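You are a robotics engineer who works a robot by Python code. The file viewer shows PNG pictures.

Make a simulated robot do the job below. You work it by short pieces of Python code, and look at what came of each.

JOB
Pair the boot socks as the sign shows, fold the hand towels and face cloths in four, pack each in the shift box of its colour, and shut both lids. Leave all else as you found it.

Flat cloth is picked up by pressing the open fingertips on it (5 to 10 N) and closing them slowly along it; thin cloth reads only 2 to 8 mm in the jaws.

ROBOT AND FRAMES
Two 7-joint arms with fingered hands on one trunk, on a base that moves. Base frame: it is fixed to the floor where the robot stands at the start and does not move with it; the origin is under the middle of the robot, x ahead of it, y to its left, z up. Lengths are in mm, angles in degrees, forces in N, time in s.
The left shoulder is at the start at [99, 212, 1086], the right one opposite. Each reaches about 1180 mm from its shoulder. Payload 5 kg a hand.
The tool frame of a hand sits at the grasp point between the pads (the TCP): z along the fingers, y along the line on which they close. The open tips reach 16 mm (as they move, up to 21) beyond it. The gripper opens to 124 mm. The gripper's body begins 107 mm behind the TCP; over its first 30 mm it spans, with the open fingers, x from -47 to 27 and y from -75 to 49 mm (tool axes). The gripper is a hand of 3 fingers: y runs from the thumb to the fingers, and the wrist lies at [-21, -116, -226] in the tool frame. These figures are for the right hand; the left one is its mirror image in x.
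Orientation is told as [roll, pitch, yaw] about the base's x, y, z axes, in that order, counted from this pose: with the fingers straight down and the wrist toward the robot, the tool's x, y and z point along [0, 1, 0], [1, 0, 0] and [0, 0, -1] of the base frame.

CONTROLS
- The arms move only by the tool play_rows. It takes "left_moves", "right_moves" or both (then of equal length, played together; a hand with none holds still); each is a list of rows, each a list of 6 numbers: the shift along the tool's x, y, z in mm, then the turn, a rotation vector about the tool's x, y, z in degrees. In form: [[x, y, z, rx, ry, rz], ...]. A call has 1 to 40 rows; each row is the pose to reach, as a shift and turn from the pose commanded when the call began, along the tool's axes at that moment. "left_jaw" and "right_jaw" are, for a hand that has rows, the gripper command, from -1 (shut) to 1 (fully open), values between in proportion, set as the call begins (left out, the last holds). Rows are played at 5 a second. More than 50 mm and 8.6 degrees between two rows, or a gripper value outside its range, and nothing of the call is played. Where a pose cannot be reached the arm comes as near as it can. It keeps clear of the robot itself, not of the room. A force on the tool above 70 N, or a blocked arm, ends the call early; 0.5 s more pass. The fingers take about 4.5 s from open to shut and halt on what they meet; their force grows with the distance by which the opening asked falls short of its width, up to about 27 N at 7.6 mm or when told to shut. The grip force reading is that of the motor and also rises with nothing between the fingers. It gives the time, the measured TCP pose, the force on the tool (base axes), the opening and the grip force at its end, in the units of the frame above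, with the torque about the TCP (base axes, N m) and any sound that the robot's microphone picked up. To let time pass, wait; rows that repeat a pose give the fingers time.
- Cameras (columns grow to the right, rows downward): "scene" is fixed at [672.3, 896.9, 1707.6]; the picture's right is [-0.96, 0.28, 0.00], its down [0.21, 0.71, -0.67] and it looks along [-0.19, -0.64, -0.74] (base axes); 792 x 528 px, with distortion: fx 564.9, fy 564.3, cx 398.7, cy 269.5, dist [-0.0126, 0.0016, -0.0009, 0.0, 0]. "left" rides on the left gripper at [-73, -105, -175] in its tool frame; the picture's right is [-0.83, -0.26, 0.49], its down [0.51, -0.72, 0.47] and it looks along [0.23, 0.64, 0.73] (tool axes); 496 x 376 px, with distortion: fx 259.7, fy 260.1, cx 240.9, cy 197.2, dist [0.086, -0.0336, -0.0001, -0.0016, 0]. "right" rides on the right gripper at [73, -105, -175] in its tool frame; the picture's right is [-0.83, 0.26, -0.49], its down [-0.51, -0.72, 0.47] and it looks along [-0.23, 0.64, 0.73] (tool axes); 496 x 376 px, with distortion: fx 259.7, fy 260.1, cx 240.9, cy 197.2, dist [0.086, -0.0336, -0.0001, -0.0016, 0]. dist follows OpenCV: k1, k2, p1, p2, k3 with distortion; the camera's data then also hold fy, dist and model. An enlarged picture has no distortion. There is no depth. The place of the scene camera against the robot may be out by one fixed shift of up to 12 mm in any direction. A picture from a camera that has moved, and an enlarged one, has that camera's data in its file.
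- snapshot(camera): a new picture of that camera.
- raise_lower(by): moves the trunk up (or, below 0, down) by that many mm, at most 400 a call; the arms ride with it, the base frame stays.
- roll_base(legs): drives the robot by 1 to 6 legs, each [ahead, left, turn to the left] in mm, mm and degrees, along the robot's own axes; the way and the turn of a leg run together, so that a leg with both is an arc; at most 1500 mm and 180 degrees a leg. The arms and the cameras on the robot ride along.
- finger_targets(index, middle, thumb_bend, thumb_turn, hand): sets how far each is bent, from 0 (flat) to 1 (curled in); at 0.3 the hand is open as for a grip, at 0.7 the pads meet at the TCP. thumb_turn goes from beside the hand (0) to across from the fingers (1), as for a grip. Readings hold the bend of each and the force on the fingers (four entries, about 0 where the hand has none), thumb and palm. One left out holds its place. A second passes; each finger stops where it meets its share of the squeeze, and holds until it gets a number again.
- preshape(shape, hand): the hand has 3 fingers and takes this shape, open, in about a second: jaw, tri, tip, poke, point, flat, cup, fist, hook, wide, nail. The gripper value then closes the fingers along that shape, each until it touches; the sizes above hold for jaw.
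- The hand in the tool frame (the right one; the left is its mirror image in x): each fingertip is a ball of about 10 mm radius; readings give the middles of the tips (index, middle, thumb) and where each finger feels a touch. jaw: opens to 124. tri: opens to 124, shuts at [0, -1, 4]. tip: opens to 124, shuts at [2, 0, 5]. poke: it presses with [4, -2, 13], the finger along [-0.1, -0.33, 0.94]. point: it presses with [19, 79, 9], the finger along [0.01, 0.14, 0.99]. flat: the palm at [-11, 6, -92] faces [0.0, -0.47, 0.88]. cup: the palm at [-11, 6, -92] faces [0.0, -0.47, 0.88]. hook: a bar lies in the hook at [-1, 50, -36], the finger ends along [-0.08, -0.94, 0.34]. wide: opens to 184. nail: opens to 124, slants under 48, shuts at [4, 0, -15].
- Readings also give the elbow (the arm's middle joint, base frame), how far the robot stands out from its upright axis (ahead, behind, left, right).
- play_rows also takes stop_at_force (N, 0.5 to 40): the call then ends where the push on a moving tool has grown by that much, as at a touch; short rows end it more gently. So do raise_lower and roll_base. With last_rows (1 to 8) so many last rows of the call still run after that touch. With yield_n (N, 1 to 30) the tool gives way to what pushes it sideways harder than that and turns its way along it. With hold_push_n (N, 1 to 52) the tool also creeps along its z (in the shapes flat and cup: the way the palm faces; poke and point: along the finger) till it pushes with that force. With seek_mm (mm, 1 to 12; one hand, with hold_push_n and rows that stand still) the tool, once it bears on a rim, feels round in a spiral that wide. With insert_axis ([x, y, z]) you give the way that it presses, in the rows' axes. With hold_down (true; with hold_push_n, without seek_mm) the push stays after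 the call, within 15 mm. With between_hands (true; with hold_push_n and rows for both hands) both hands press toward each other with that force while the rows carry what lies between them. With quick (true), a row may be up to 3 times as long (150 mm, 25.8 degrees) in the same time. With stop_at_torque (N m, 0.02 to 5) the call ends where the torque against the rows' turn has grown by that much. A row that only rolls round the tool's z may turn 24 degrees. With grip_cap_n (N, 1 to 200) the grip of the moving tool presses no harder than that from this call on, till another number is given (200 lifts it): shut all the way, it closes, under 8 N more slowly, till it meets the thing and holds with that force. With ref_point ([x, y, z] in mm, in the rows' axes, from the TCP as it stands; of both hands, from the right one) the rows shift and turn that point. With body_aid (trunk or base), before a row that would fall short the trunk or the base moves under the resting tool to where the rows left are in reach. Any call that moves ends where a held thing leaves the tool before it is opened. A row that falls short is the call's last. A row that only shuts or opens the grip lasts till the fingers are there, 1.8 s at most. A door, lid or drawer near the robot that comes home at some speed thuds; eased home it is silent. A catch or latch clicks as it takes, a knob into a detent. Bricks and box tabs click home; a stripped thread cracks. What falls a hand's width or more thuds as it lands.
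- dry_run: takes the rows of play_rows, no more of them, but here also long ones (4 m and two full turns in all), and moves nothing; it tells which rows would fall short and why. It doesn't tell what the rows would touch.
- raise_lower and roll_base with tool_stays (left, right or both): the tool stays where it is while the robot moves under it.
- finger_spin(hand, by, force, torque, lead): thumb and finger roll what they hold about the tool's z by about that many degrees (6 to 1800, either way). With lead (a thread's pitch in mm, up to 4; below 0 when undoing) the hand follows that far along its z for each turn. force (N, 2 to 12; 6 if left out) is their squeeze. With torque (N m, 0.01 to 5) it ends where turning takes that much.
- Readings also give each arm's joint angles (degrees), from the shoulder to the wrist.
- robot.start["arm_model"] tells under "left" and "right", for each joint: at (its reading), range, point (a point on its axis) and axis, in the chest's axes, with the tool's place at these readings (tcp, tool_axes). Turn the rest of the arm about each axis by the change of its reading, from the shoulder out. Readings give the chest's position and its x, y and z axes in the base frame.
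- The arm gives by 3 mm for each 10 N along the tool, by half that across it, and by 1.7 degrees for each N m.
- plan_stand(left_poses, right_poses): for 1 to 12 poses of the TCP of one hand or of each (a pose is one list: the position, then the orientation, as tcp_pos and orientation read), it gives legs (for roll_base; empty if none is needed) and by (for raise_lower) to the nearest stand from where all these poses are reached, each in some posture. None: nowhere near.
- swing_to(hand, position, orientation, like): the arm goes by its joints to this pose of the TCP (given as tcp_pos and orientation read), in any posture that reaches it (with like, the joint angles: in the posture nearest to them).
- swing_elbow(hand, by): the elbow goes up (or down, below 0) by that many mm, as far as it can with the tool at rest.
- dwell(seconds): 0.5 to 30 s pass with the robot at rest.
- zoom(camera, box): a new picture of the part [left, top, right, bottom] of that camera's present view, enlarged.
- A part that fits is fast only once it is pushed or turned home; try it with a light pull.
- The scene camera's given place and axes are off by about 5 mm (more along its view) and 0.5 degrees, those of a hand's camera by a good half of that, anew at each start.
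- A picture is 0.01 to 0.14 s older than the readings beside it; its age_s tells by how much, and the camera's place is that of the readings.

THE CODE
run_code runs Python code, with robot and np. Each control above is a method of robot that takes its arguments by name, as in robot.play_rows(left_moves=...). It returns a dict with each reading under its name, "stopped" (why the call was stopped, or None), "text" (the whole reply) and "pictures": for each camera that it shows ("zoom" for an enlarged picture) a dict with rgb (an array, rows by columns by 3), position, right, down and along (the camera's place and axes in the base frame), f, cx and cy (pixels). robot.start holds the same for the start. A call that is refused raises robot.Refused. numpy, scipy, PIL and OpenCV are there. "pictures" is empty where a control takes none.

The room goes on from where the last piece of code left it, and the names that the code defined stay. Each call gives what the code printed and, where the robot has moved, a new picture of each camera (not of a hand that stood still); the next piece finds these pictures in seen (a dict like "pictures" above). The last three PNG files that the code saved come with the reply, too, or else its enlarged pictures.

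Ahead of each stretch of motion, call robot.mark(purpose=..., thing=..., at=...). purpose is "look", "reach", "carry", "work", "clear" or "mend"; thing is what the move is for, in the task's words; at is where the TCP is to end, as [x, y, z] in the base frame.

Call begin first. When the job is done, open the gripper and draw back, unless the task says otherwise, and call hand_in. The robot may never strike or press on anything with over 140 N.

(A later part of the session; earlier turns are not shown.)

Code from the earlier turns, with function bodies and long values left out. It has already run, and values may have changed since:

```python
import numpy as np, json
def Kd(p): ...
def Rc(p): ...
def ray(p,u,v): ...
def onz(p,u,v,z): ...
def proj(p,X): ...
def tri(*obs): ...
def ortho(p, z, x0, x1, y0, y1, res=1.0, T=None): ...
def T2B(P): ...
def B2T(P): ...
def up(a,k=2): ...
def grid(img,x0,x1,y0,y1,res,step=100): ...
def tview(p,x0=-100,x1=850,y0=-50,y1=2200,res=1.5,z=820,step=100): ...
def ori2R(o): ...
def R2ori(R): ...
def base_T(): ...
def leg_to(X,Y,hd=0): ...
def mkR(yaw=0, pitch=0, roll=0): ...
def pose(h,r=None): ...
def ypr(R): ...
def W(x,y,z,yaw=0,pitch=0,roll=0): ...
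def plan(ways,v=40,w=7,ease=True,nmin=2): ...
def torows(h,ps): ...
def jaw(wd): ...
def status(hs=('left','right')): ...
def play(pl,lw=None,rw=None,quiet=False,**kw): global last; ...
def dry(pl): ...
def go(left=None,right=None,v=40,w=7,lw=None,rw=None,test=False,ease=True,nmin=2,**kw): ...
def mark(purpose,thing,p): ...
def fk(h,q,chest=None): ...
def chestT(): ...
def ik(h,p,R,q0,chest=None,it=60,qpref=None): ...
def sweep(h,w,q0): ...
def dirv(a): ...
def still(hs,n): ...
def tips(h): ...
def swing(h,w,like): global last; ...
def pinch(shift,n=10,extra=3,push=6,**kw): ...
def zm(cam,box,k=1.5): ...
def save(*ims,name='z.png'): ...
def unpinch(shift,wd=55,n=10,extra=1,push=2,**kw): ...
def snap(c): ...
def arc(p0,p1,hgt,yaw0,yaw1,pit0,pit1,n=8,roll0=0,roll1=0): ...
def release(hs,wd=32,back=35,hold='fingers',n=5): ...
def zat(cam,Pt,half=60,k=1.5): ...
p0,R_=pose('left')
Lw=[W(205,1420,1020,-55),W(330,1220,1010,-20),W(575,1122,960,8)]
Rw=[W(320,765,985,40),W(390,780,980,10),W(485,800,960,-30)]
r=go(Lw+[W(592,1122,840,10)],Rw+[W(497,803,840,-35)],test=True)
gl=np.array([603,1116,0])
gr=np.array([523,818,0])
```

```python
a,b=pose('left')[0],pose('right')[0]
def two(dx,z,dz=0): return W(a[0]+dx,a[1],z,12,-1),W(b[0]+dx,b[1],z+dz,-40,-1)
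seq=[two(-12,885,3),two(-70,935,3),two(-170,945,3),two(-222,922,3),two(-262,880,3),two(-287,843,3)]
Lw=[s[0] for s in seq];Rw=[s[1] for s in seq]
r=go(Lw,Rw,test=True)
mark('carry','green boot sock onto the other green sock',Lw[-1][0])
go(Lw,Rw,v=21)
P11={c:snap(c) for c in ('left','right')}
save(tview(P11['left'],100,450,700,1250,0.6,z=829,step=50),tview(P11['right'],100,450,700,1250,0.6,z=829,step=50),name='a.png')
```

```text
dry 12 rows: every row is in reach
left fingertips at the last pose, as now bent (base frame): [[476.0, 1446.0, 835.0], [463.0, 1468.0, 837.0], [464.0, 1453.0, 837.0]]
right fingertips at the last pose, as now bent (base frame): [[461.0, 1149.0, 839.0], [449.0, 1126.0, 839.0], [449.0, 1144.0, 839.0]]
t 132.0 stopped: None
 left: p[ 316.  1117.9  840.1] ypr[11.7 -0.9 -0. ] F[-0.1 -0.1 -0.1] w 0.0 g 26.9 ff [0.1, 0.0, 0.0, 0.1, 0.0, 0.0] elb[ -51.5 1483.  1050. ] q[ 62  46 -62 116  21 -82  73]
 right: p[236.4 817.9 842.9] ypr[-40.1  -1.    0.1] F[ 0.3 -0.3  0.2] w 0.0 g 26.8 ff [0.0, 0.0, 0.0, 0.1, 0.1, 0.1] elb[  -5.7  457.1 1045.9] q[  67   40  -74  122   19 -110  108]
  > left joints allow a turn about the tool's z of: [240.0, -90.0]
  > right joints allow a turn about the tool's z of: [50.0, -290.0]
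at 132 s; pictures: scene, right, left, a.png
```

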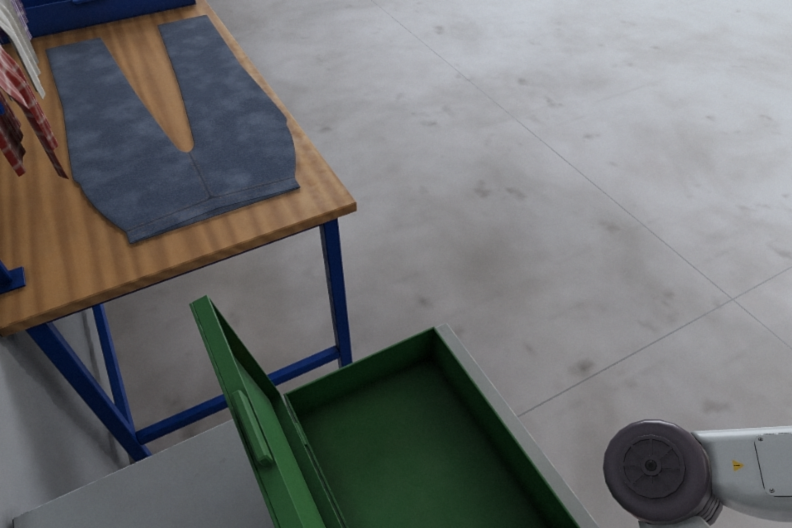

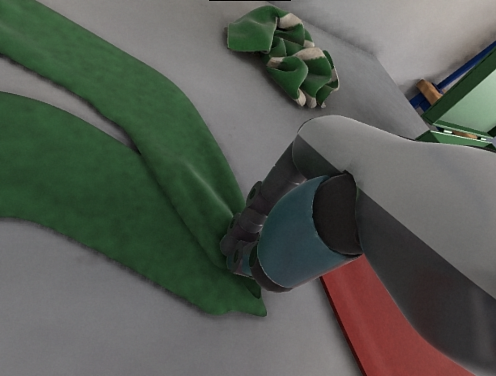

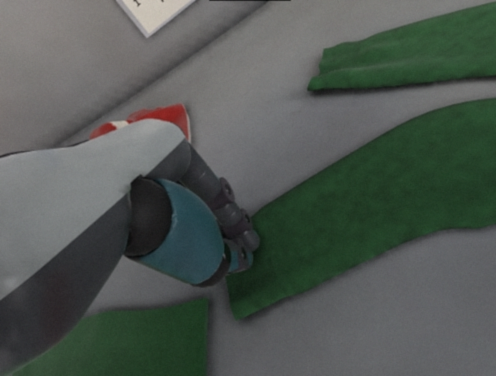

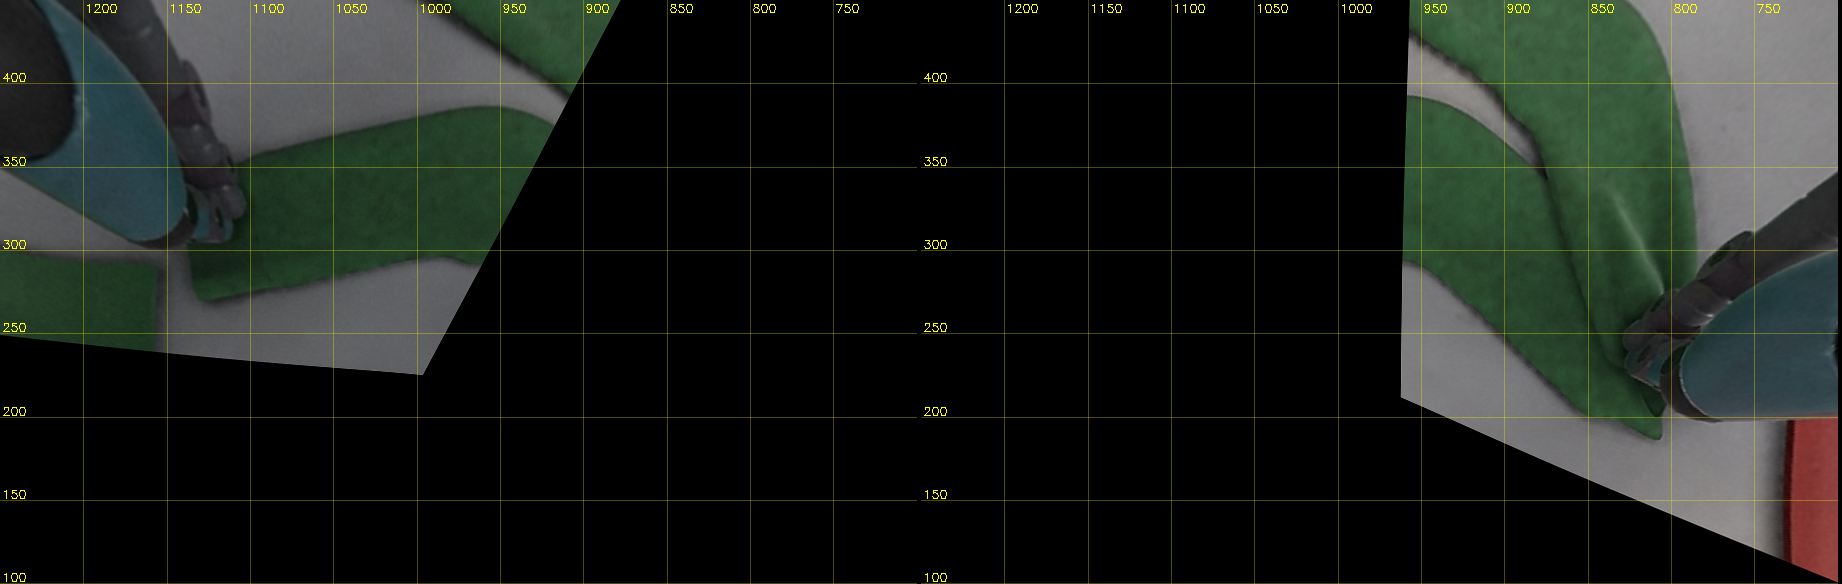

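```python
save(tview(P11['left'],300,700,750,1250,0.6,z=828,step=50),tview(P11['right'],300,700,750,1250,0.6,z=828,step=50),name='a.png')
save(zm('left',[280,10,420,116],2))
```

```text
at 134 s; pictures: a.png, z.png
```

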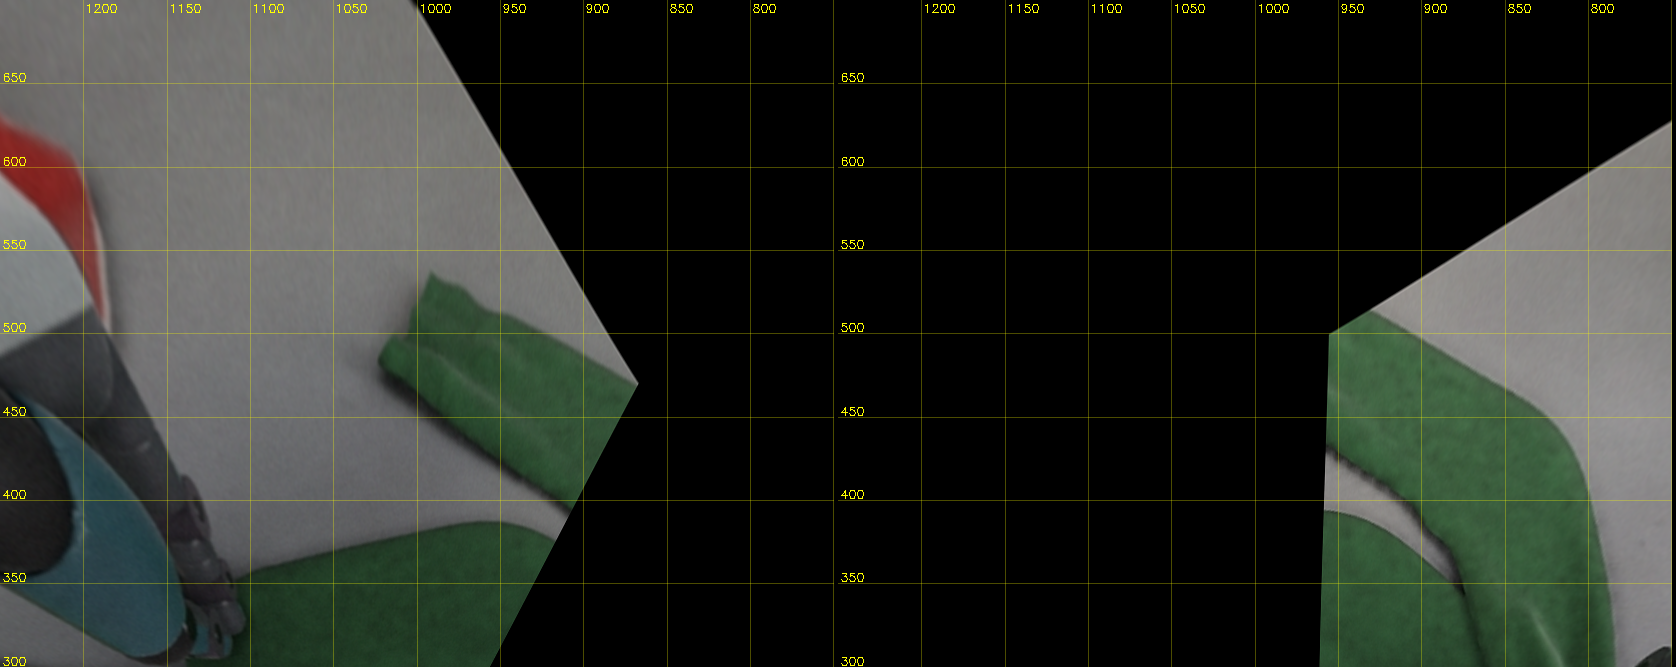

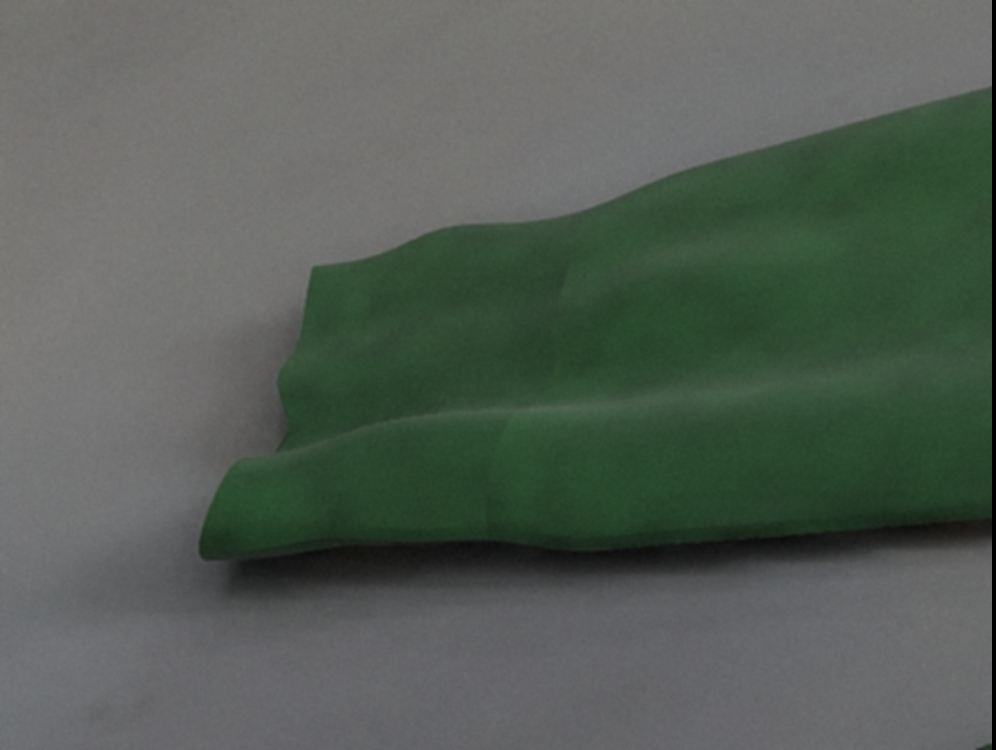

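```python
g=np.array([487,977,0])
mark('mend','cuff of the green boot sock that slipped',[*g[:2],836])
go(left=[W(325,1112,880,8,-1),W(430,1030,900,-15,-1),W(g[0]-3,g[1]+2,870,-29,-1),W(*g[:2],839,-31,-1.5)],v=26,lw=70,quiet=True)
play(still(['left'],4),hold_push_n=6)
pinch({'left':0},n=9,extra=5,push=7)
go(left=[W(g[0]-5,g[1]+4,880,-29,-1)],v=14)
save(zm('left',[180,170,400,340]))
```

```text
t 138.7 stopped: None
 left: p[487.6 977.3 834.8] ypr[-31.1  -1.2   0.2] F[0.1 0.1 6.8] w 68.3 g 0.0 ff [0.0, 0.1, 0.1, 0.0, 6.6, 0.1] elb[  71.7 1358.4 1073.9] q[ 76  28 -67  82  48 -54  20]
  > left_mean force: [0.2, 0.02, 2.22]
  > left_touch: [-, -, [-4.6, -51.3, 15.4]]
  > right_mean force: [-0.02, -0.3, 0.06]
  > left joints allow a turn about the tool's z of: [100.0, -160.0]
t 142.8 stopped: None
 left: p[486.7 977.1 835.3] ypr[-31.1  -1.3   0.2] F[-2.  -0.4  5.8] w 0.0 g 26.4 ff [0.0, 0.1, 0.1, 0.0, 3.9, 0.0] elb[  70.9 1359.8 1073. ] q[ 76  28 -67  82  48 -54  20]
  > left_mean force: [-2.18, 0.41, 6.88]
  > left_touch: [-, -, [-2.6, -23.2, 16.6]]
  > right_mean force: [-0.1, -0.46, 0.0]
  > left joints allow a turn about the tool's z of: [100.0, -160.0]
t 145.0 stopped: None
 left: p[482.9 981.5 875.3] ypr[-29.   -0.9  -0.3] F[ 0.  -0.4 -0.3] w 0.0 g 26.7 ff [0.0, 0.0, 0.1, 0.0, 0.1, 0.0] elb[  73.  1369.5 1085.2] q[ 78  30 -65  86  48 -58  23]
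  > left joints allow a turn about the tool's z of: [120.0, -100.0]
at 145 s; pictures: scene, left, z.png
```

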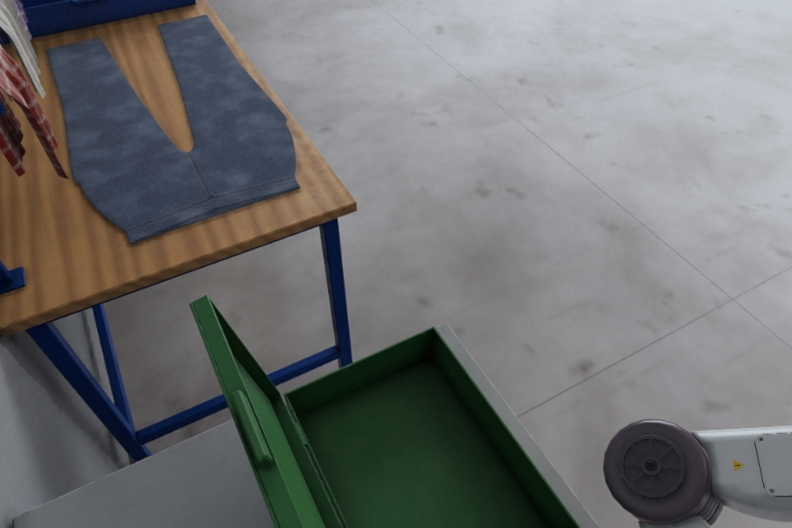

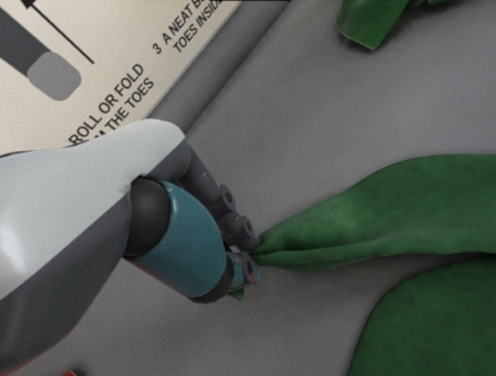

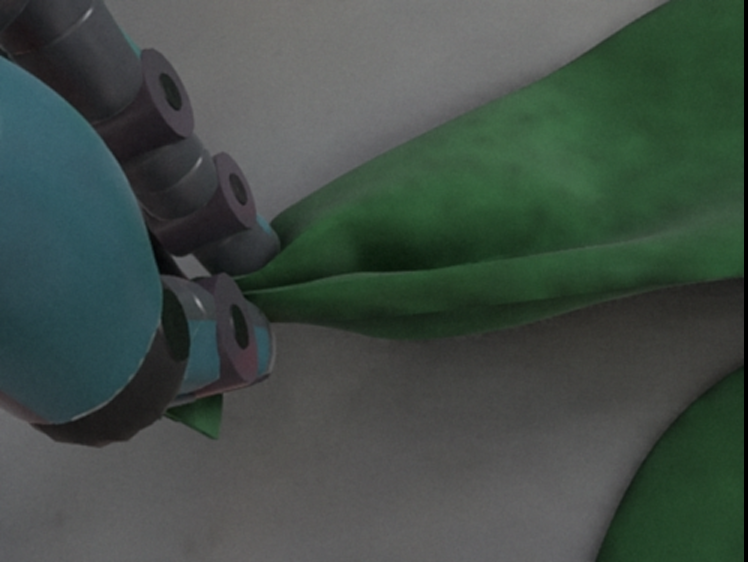

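```python
b=pose('right')[0]
Lw=[W(455,1030,912,-16,-1),W(405,1075,915,-2,-1),W(352,1098,880,8,-1),W(319,1104,843,12,-1)]
Rw=[W(b[0]+15,b[1]+3,880,-35,-1),W(b[0]+28,b[1]+3,900,-35,-1),W(b[0]+16,b[1]+2,875,-38,-1),W(b[0],b[1],845,-40,-1)]
mark('carry','green boot sock onto the other green sock',Lw[-1][0])
go(Lw,Rw,v=16)
P11={c:snap(c) for c in ('left','right')}
save(tview(P11['left'],150,500,750,1200,0.6,z=829,step=50),tview(P11['right'],150,500,750,1200,0.6,z=829,step=50),name='a.png')
```

```text
t 149.2 stopped: None
 left: p[ 318.2 1103.7  841.6] ypr[12.2 -1.2 -0.1] F[-0.1 -0.3  0.1] w 0.0 g 27.2 ff [0.0, 0.0, 0.1, 0.0, 0.1, 0.0] elb[ -42.5 1472.6 1048. ] q[ 63  44 -63 115  20 -84  74]
 right: p[236.4 817.8 844.9] ypr[-39.6  -0.9  -0.1] F[ 0.2 -0.1  0.4] w 0.0 g 26.6 ff [0.0, 0.0, 0.1, 0.1, 0.1, 0.0] elb[  -5.7  457.  1047.8] q[  67   40  -74  122   20 -110  107]
  > left joints allow a turn about the tool's z of: [240.0, -90.0]
  > right joints allow a turn about the tool's z of: [50.0, -290.0]
at 150 s; pictures: scene, left, a.png
```

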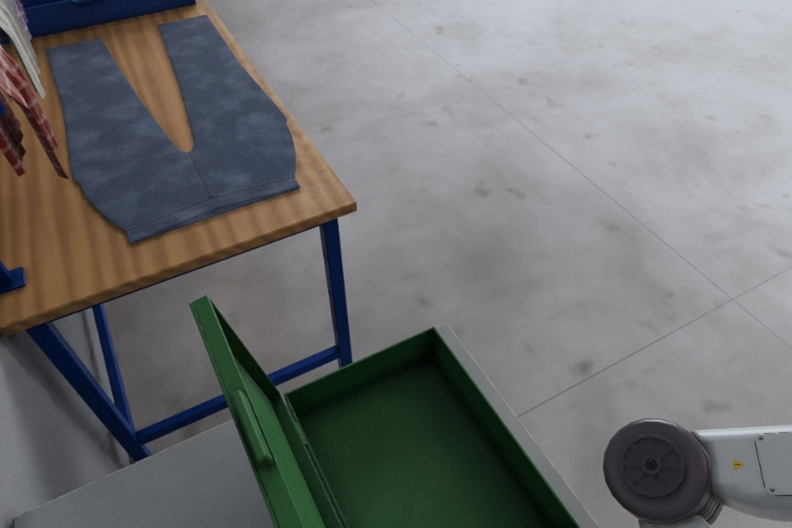

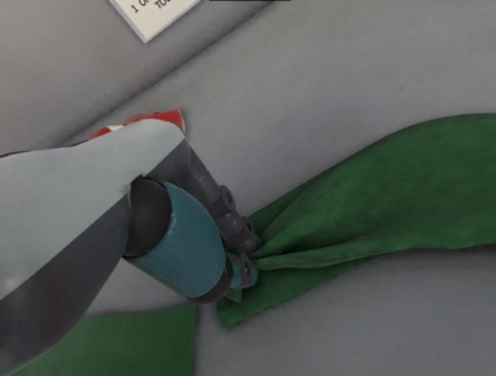

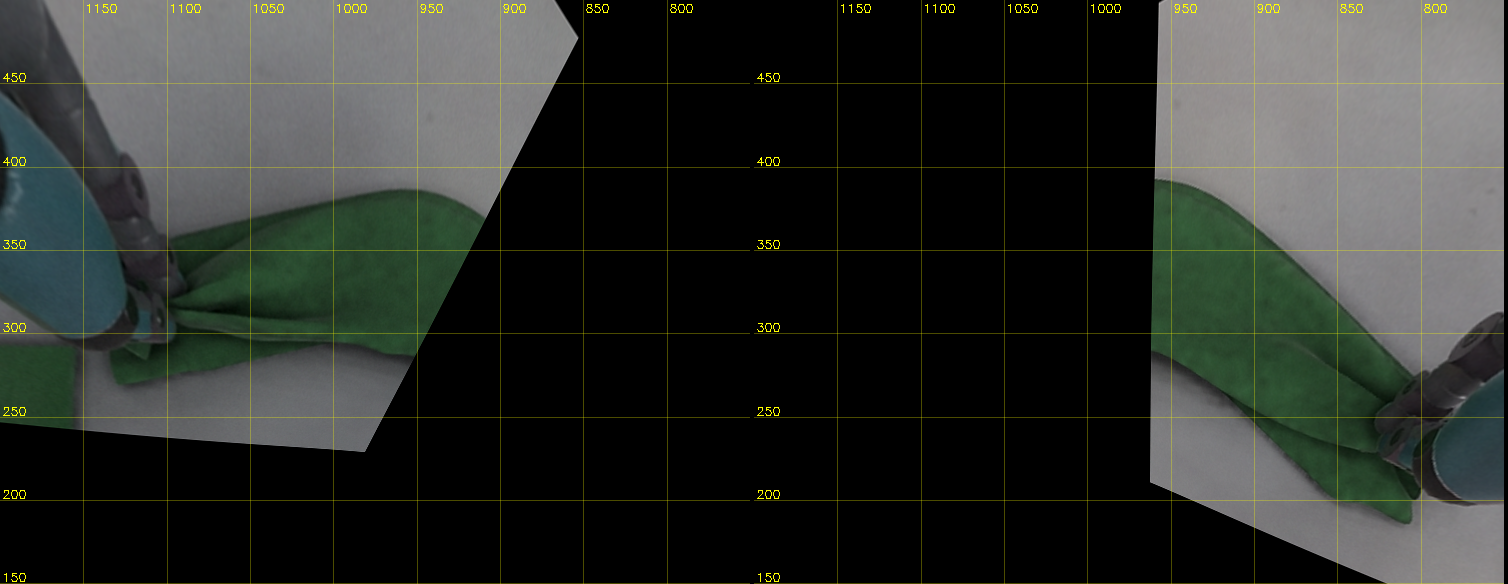

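```python
mark('clear','green boot socks',[270,790,950])
release(['left','right'],wd=40,hold=None,back=25)
mark('reach','toes of the green boot socks',[225,815,840])
go([W(345,1140,935,-25),W(380,1200,985,-78)],[W(245,810,925,0),W(270,795,945,48)],v=35,lw=45,rw=55)
P12={c:snap(c) for c in ('left','right')}
save(tview(P12['left'],150,450,720,1200,0.55,z=830,step=50),tview(P12['right'],150,450,720,1200,0.55,z=830,step=50),name='a.png')
save(zat('left',[315,1110,835],60,1.5),zat('right',[225,810,835],70,1.5))
```

```text
t 156.5 stopped: None
 left: p[ 380.  1200.2  985.2] ypr[-78.3   0.1   0.1] F[ 0.7 -0.6 -0.4] w 44.2 g 0.0 ff [0.1, 0.0, 0.0, 0.0, 0.1, 0.0] elb[ -14.3 1521.  1169.1] q[ 81  52 -59  90 100 -72 -49]
 right: p[270.  795.5 945.5] ypr[47.9 -0.1 -0.1] F[-0.2  0.5 -0.1] w 50.8 g 0.2 ff [0.0, 0.0, 0.0, 0.0, 0.0, 0.0] elb[ -54.1  338.8 1193.1] q[ 83  60 -76 120  66 -52  13]
  > left joints allow a turn about the tool's z of: [140.0, -200.0]
  > right joints allow a turn about the tool's z of: [140.0, -190.0]
at 156 s; pictures: scene, right, left, a.png, z.png
```

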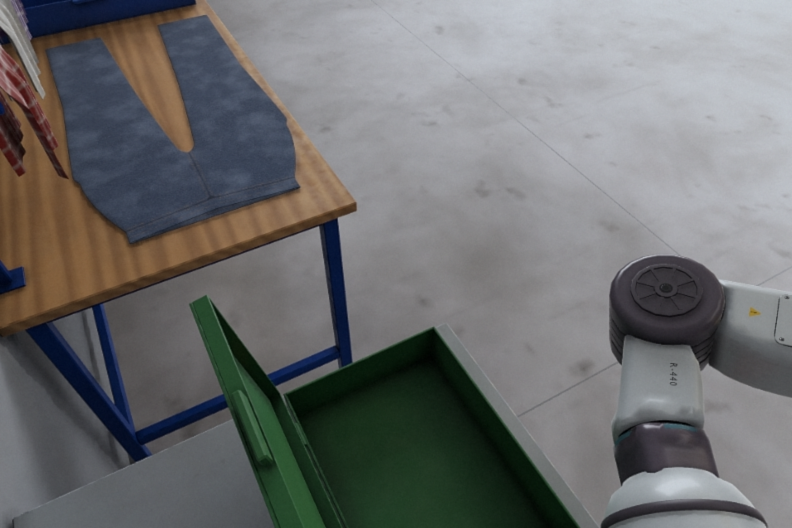

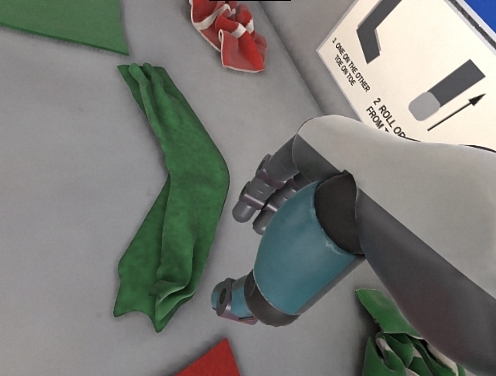

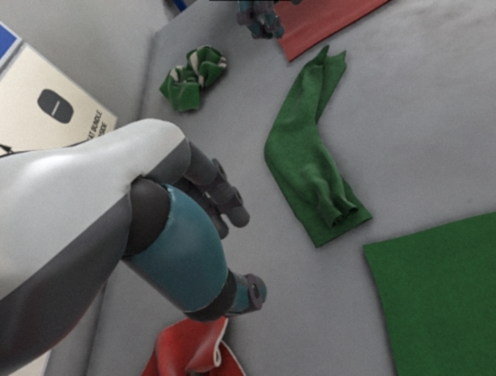

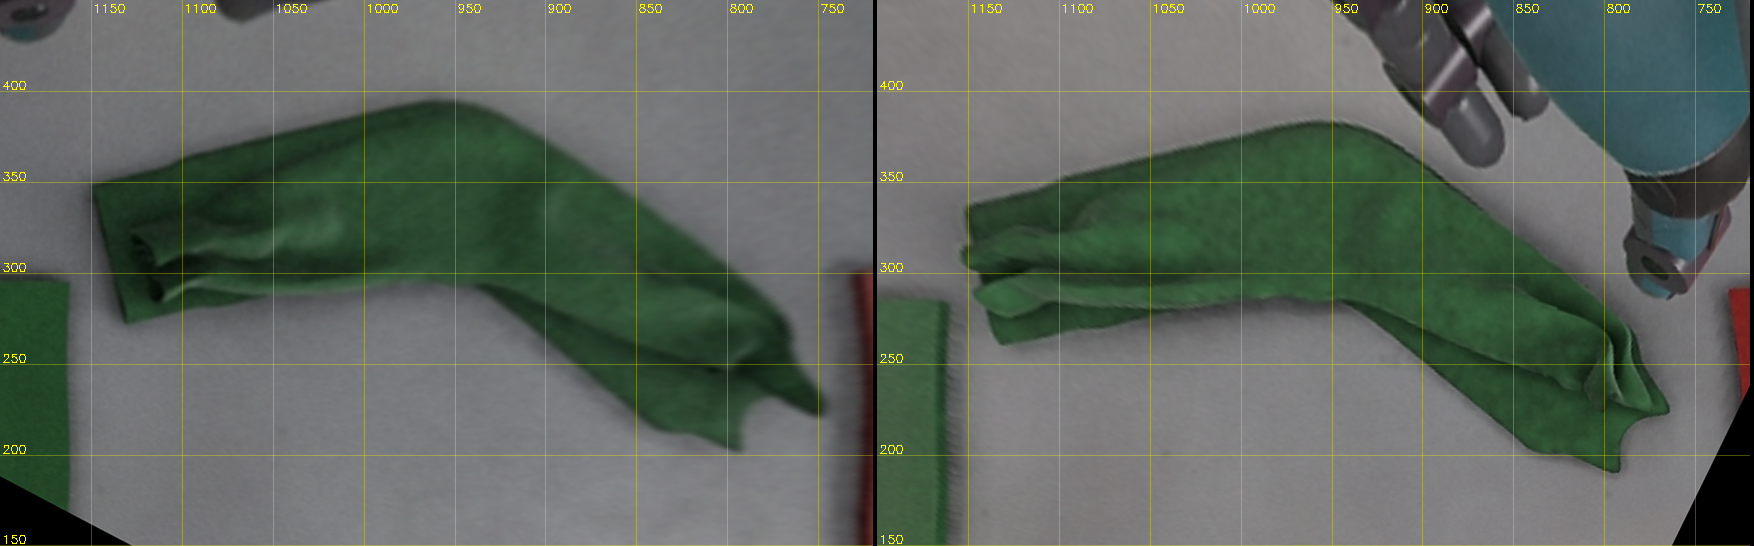

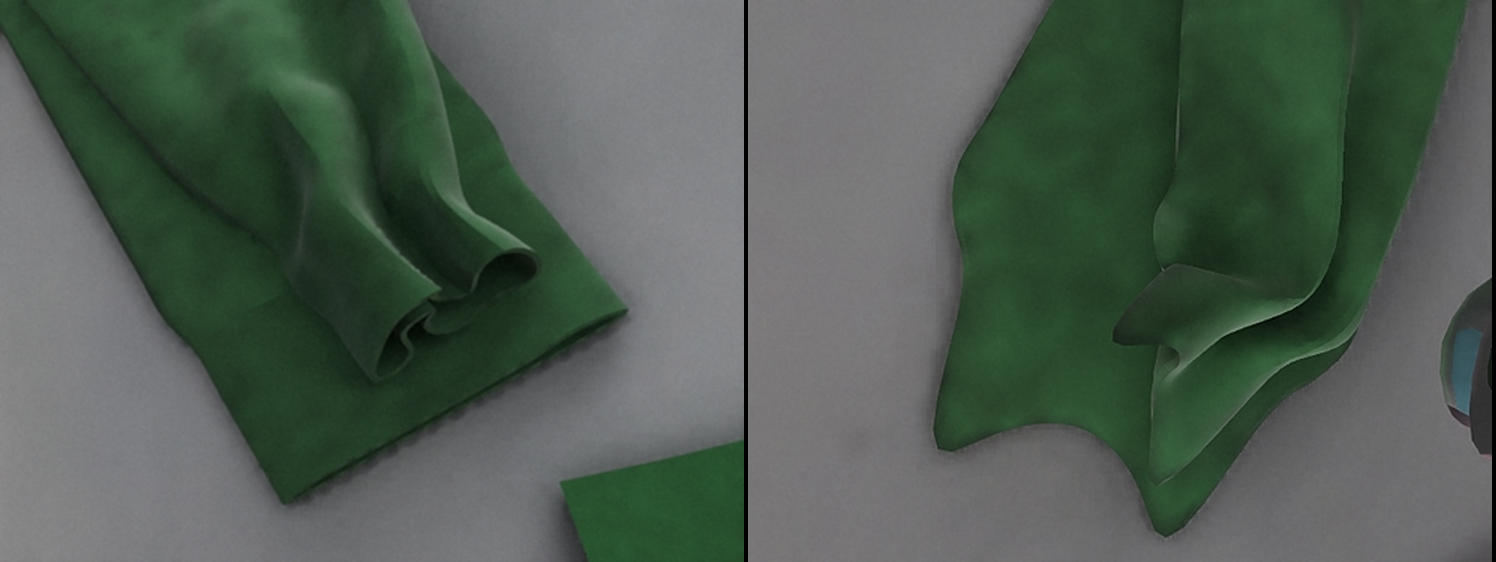

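```python
g=np.array([219,790,0])+37.5*dirv(53)
go(right=[W(g[0]+8,g[1]-4,890,52,-1),W(*g[:2],843,53,-1.5)],v=25,rw=55,quiet=True)
play(still(['right'],4),hold_push_n=6,quiet=True)
mark('work','pinch the toes of the green boot socks',[*g[:2],838])
pinch({'right':26},n=9,extra=3,push=7)
p0=pose('right')[0]; p1=np.array([332,956,858])
wa=arc(p0,p1,52,53,58,-2,35)
mark('work','fold the green boot socks from the toes',p1)
go(right=wa[:4],v=16,w=4)
save(zm('right',[130,170,330,340]),zat('left',[295,900,860],70))
```

```text
t 162.4 stopped: None
 right: p[257.  841.6 839.1] ypr[52.9 -1.6  0.2] F[-0.8  1.3  6.1] w 0.0 g 27.1 ff [0.0, 0.0, 0.0, 0.0, 0.0, 0.0] elb[ -40.5  367.6 1136.9] q[ 76  54 -79 115  58 -44  11]
  > left_mean force: [0.37, -0.44, -0.34]
  > right_mean force: [0.06, 0.73, 6.83]
  > right joints allow a turn about the tool's z of: [100.0, -190.0]
t 164.5 stopped: None
 right: p[295.1 897.6 897.2] ypr[55.1 16.6 -0.3] F[-0.4 -0.3 -0.1] w 0.0 g 26.8 ff [0.0, 0.1, 0.1, 0.1, 0.0, 0.0] elb[  70.3  461.7 1165.1] q[ 88  39 -82 106  68 -69  11]
  > right joints allow a turn about the tool's z of: [150.0, -180.0]
at 164 s; pictures: scene, right, z.png
```

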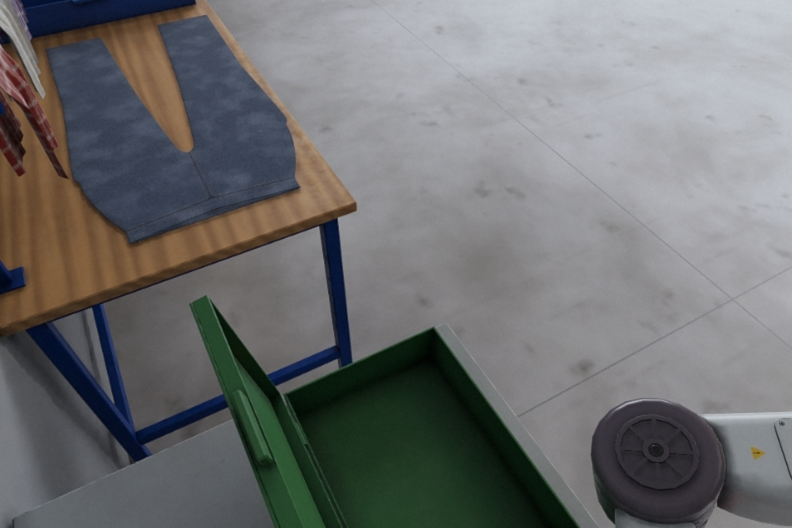

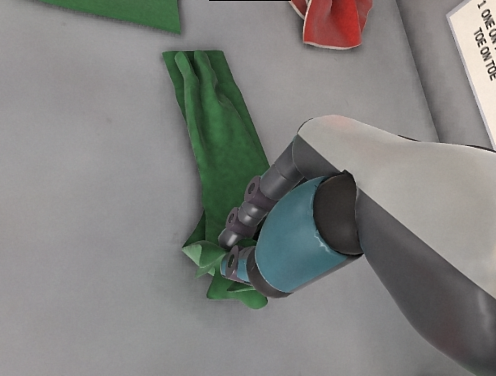

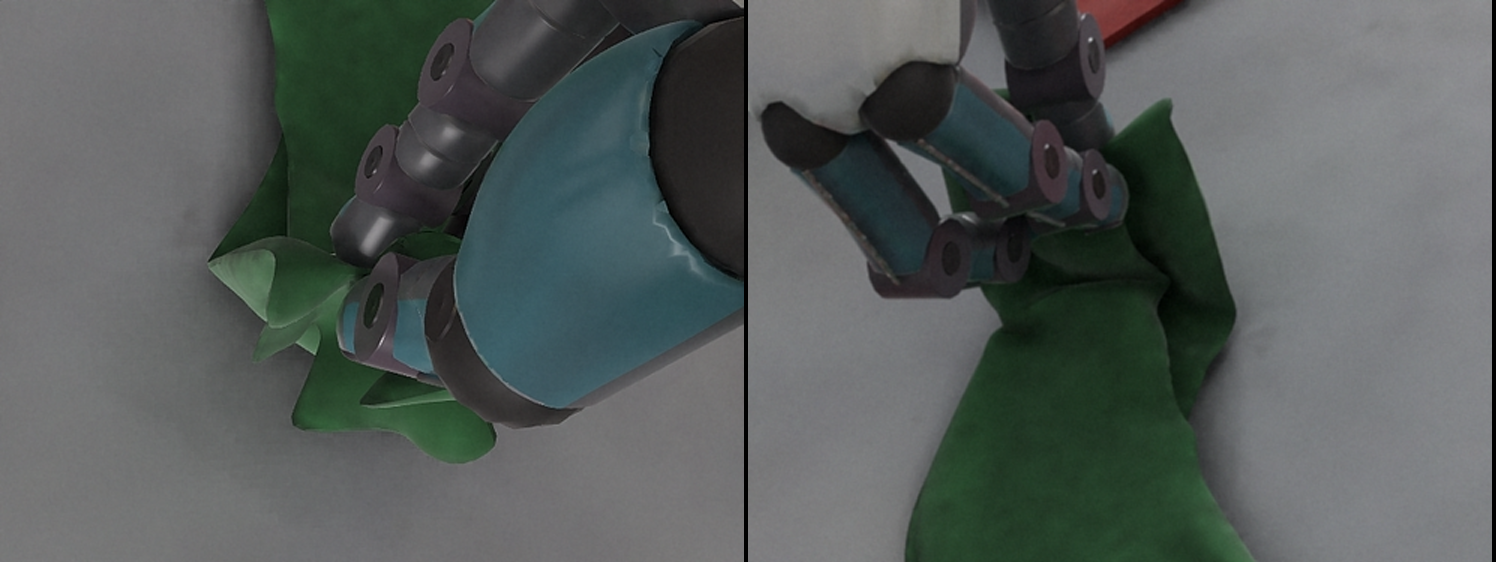

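```python
go(right=wa[4:],v=16,w=4)
mark('clear','green boot socks',[380,790,980])
release(['right'])
go([W(378,1185,975,-78),W(365,1165,950,-79)],[W(350,935,945,56,22),W(380,790,975,58,8)],v=35,lw=48)
P13={c:snap(c) for c in ('left','right')}
save(tview(P13['left'],150,450,780,1200,0.5,z=830,step=50),tview(P13['right'],150,450,780,1200,0.5,z=830,step=50),name='a.png')
save(zat('left',[320,920,845],60,1.5),zat('right',[320,920,845],70,1.5))
```

```text
t 166.3 stopped: None
 right: p[331.4 955.8 857.7] ypr[58.1 34.9  0.2] F[ 0.1  0.2 -0.3] w 0.0 g 26.6 ff [0.1, 0.0, 0.1, 0.1, 0.0, 0.1] elb[ 139.2  598.2 1163.9] q[ 92  21 -87  84  73 -82   5]
  > right joints allow a turn about the tool's z of: [110.0, -90.0]
t 170.5 stopped: None
 left: p[ 365.8 1164.9  950.6] ypr[-78.7  -0.1   0.4] F[ 0.4 -0.1 -0.5] w 47.5 g 0.2 ff [0.0, 0.1, 0.0, 0.0, 0.0, 0.0] elb[ -14.9 1513.8 1151. ] q[ 78  51 -60  93  97 -68 -47]
 right: p[381.5 789.6 975.4] ypr[58.2  8.3  0. ] F[-0.1  0.1 -0.2] w 33.7 g 0.1 ff [0.1, 0.0, 0.0, 0.0, 0.0, 0.0] elb[  32.3  406.5 1192.9] q[ 90  48 -72  98  82 -66 -12]
  > left joints allow a turn about the tool's z of: [140.0, -190.0]
  > right joints allow a turn about the tool's z of: [170.0, -160.0]
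at 170 s; pictures: scene, right, left, a.png, z.png
```

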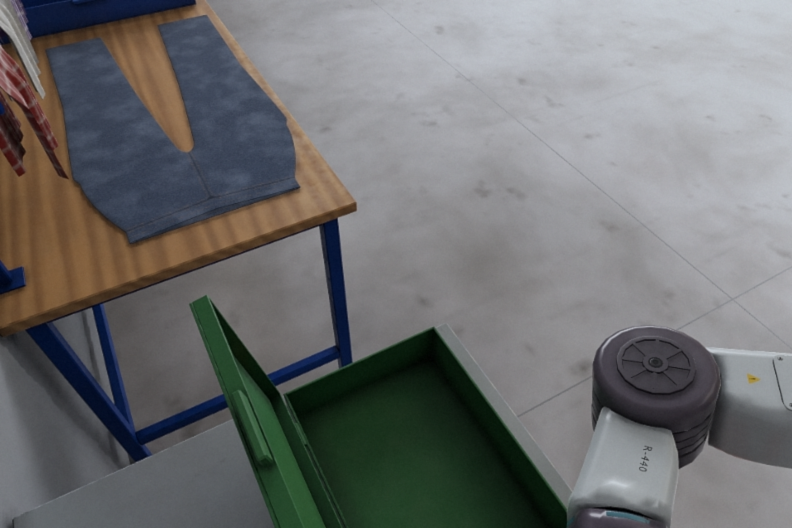

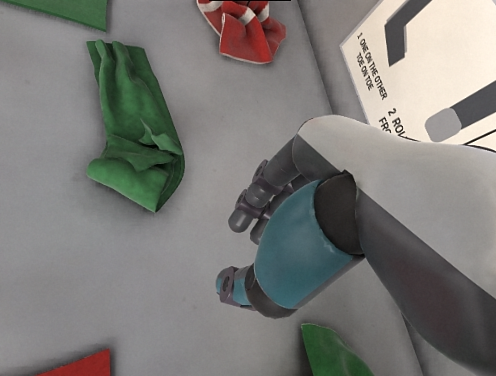

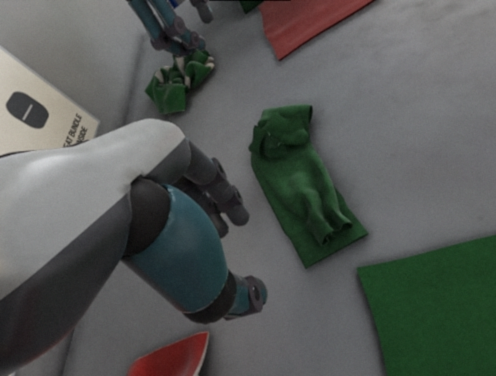

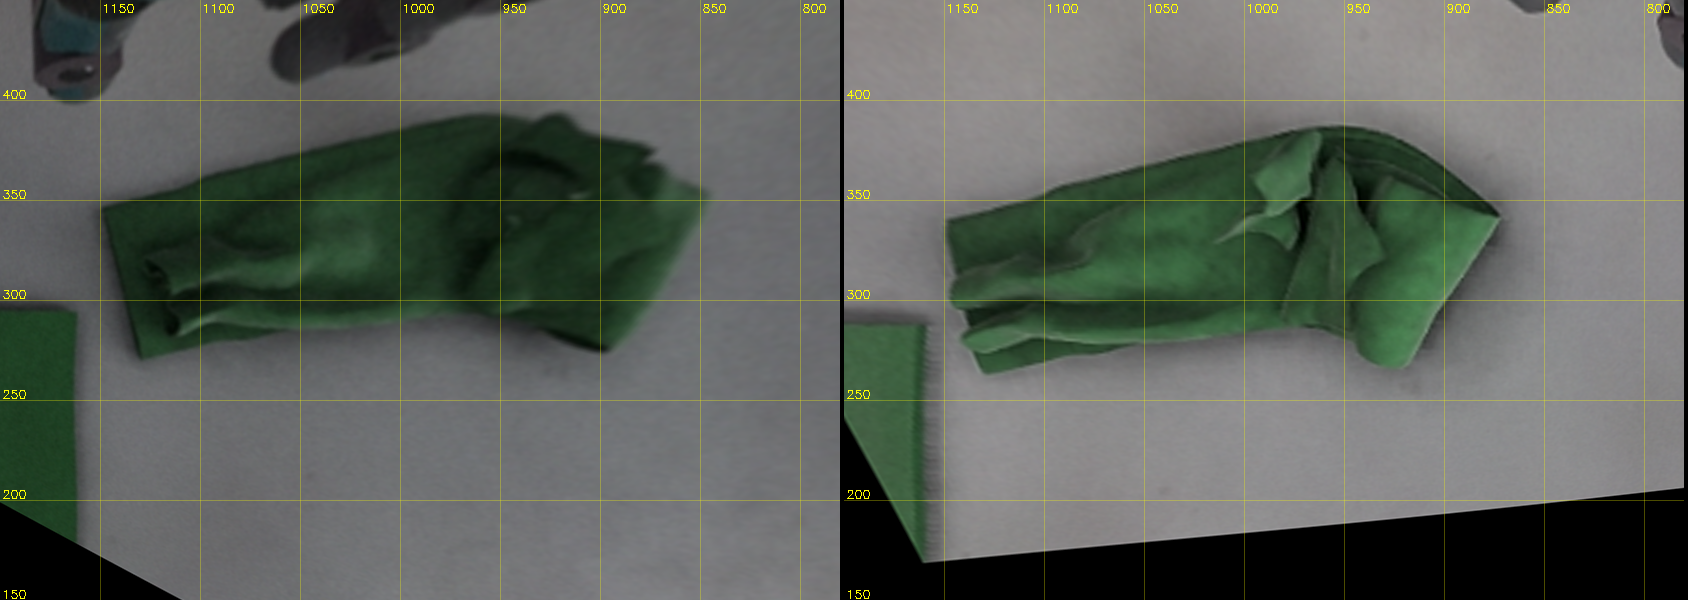

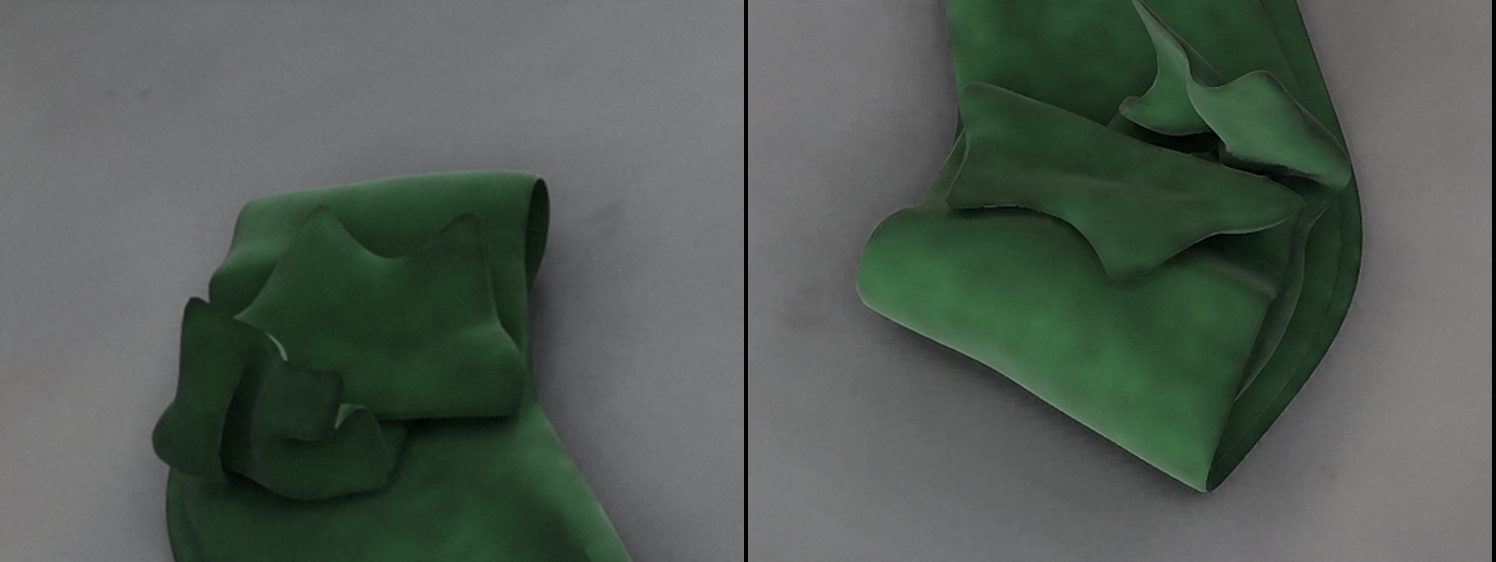

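```python
g=np.array([305,1143,0])+33*dirv(-79)
mark('reach','cuffs of the green boot socks',[*g[:2],838])
go([W(g[0]+10,g[1]+12,890,-79,-1),W(*g[:2],843,-79,-1.5)],[W(385,740,980,60,5),W(390,690,980,60,0)],v=28,lw=46,rw=64,quiet=True)
play(still(['left'],4),hold_push_n=6,quiet=True)
mark('work','pinch the cuffs of the green boot socks',[*g[:2],838])
pinch({'left':20},n=8,extra=3,push=7)
p0=pose('left')[0]; p1=np.array([318,888,868])
wa=arc(p0,p1,72,-79,-105,-2,35)
mark('work','fold the cuffs of the green boot socks over the toes',p1)
go(left=wa[:4],v=18,w=4)
save(zm('left',[160,170,360,340]),zat('right',[320,970,870],80))
```

```text
t 176.1 stopped: None
 left: p[ 313.5 1090.2  837.5] ypr[-79.   -1.6  -0.1] F[-0.6 -0.4  6.5] w 0.0 g 26.8 ff [0.0, 0.0, 0.1, 0.1, 0.1, 0.0] elb[ -28.1 1495.2 1094.9] q[ 70  48 -64  98  89 -57 -44]
  > left_mean force: [0.65, -1.1, 7.72]
  > right_mean force: [-0.11, 0.2, -0.19]
  > left joints allow a turn about the tool's z of: [150.0, -180.0]
t 178.7 stopped: None
 left: p[316.2 989.9 921.3] ypr[-92.2  16.9  -0.3] F[ 0.5 -0.2 -0.6] w 0.0 g 26.8 ff [0.0, 0.0, 0.0, 0.1, 0.0, 0.0] elb[  84.6 1394.5 1137.9] q[ 85  33 -72  97  81 -79 -34]
  > left joints allow a turn about the tool's z of: [150.0, -110.0]
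at 179 s; pictures: scene, right, left, z.png
```

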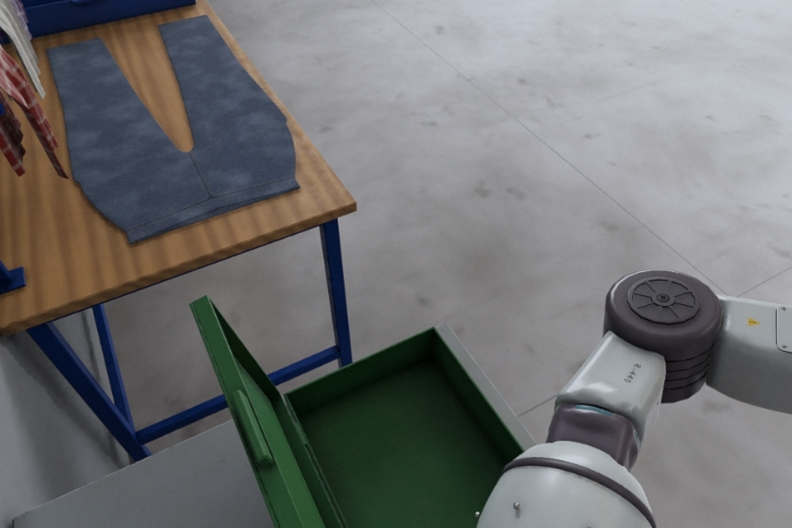

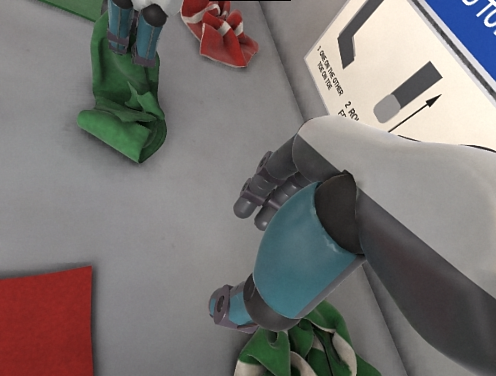

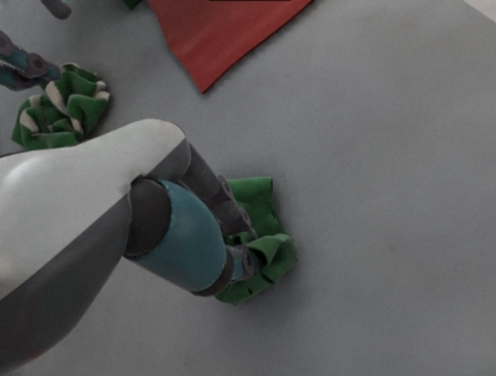

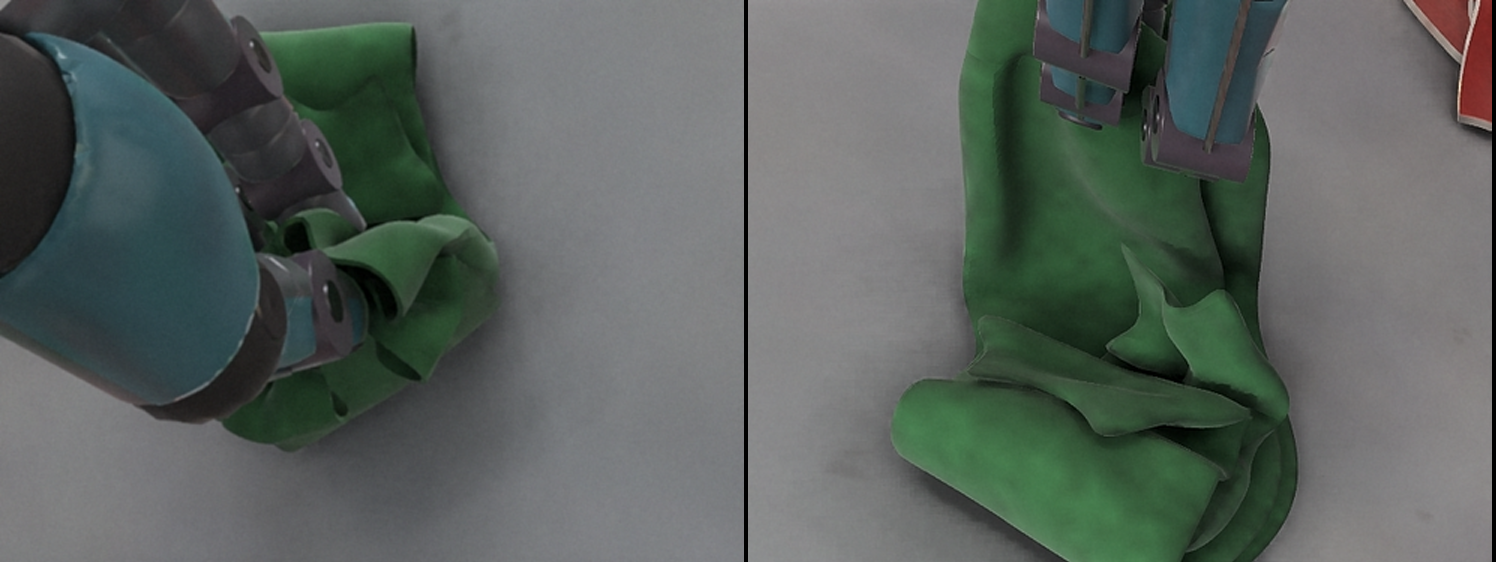

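```python
go(left=wa[4:-1]+[W(320,884,868,-104,35)],v=16,w=4)
mark('clear','green boot socks',[400,1150,990])
release(['left'])
go([W(345,920,965,-98,22),W(400,1150,990,-78,5)],[W(390,700,980,62,0),W(385,810,975,76,0)],v=35)
P14={c:snap(c) for c in ('left','right')}
save(tview(P14['left'],200,500,750,1100,0.5,z=850,step=50),tview(P14['right'],200,500,750,1100,0.5,z=850,step=50),name='a.png')
save(zat('left',[325,935,845],55,2),zat('right',[325,935,845],75,2))
```

```text
t 185.0 stopped: None
 left: p[319.  883.9 868.9] ypr[-104.    34.6    0. ] F[ 0.1 -0.2 -0.1] w 0.0 g 26.7 ff [0.0, 0.0, 0.0, 0.0, 0.1, 0.1] elb[ 143.2 1247.5 1139. ] q[ 89  15 -83  85  71 -87 -35]
  > left joints allow a turn about the tool's z of: [50.0, -110.0]
t 189.8 stopped: None
 left: p[ 400.6 1150.3  991.6] ypr[-78.2   5.1   0. ] F[ 0.3 -0.3 -0.5] w 33.0 g 0.0 ff [0.0, 0.0, 0.0, 0.0, 0.0, 0.1] elb[  29.7 1479.4 1162.9] q[ 84  45 -60  88  92 -76 -43]
 right: p[385.4 809.6 975. ] ypr[75.8 -0.2  0.1] F[ 0.5  0.2 -0.3] w 63.4 g 0.1 ff [0.1, 0.0, 0.0, 0.0, 0.0, 0.1] elb[  33.4  414.6 1175. ] q[ 86  46 -68  93  95 -64 -37]
  > left joints allow a turn about the tool's z of: [140.0, -200.0]
  > right joints allow a turn about the tool's z of: [190.0, -150.0]
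at 190 s; pictures: scene, right, left, a.png, z.png
```

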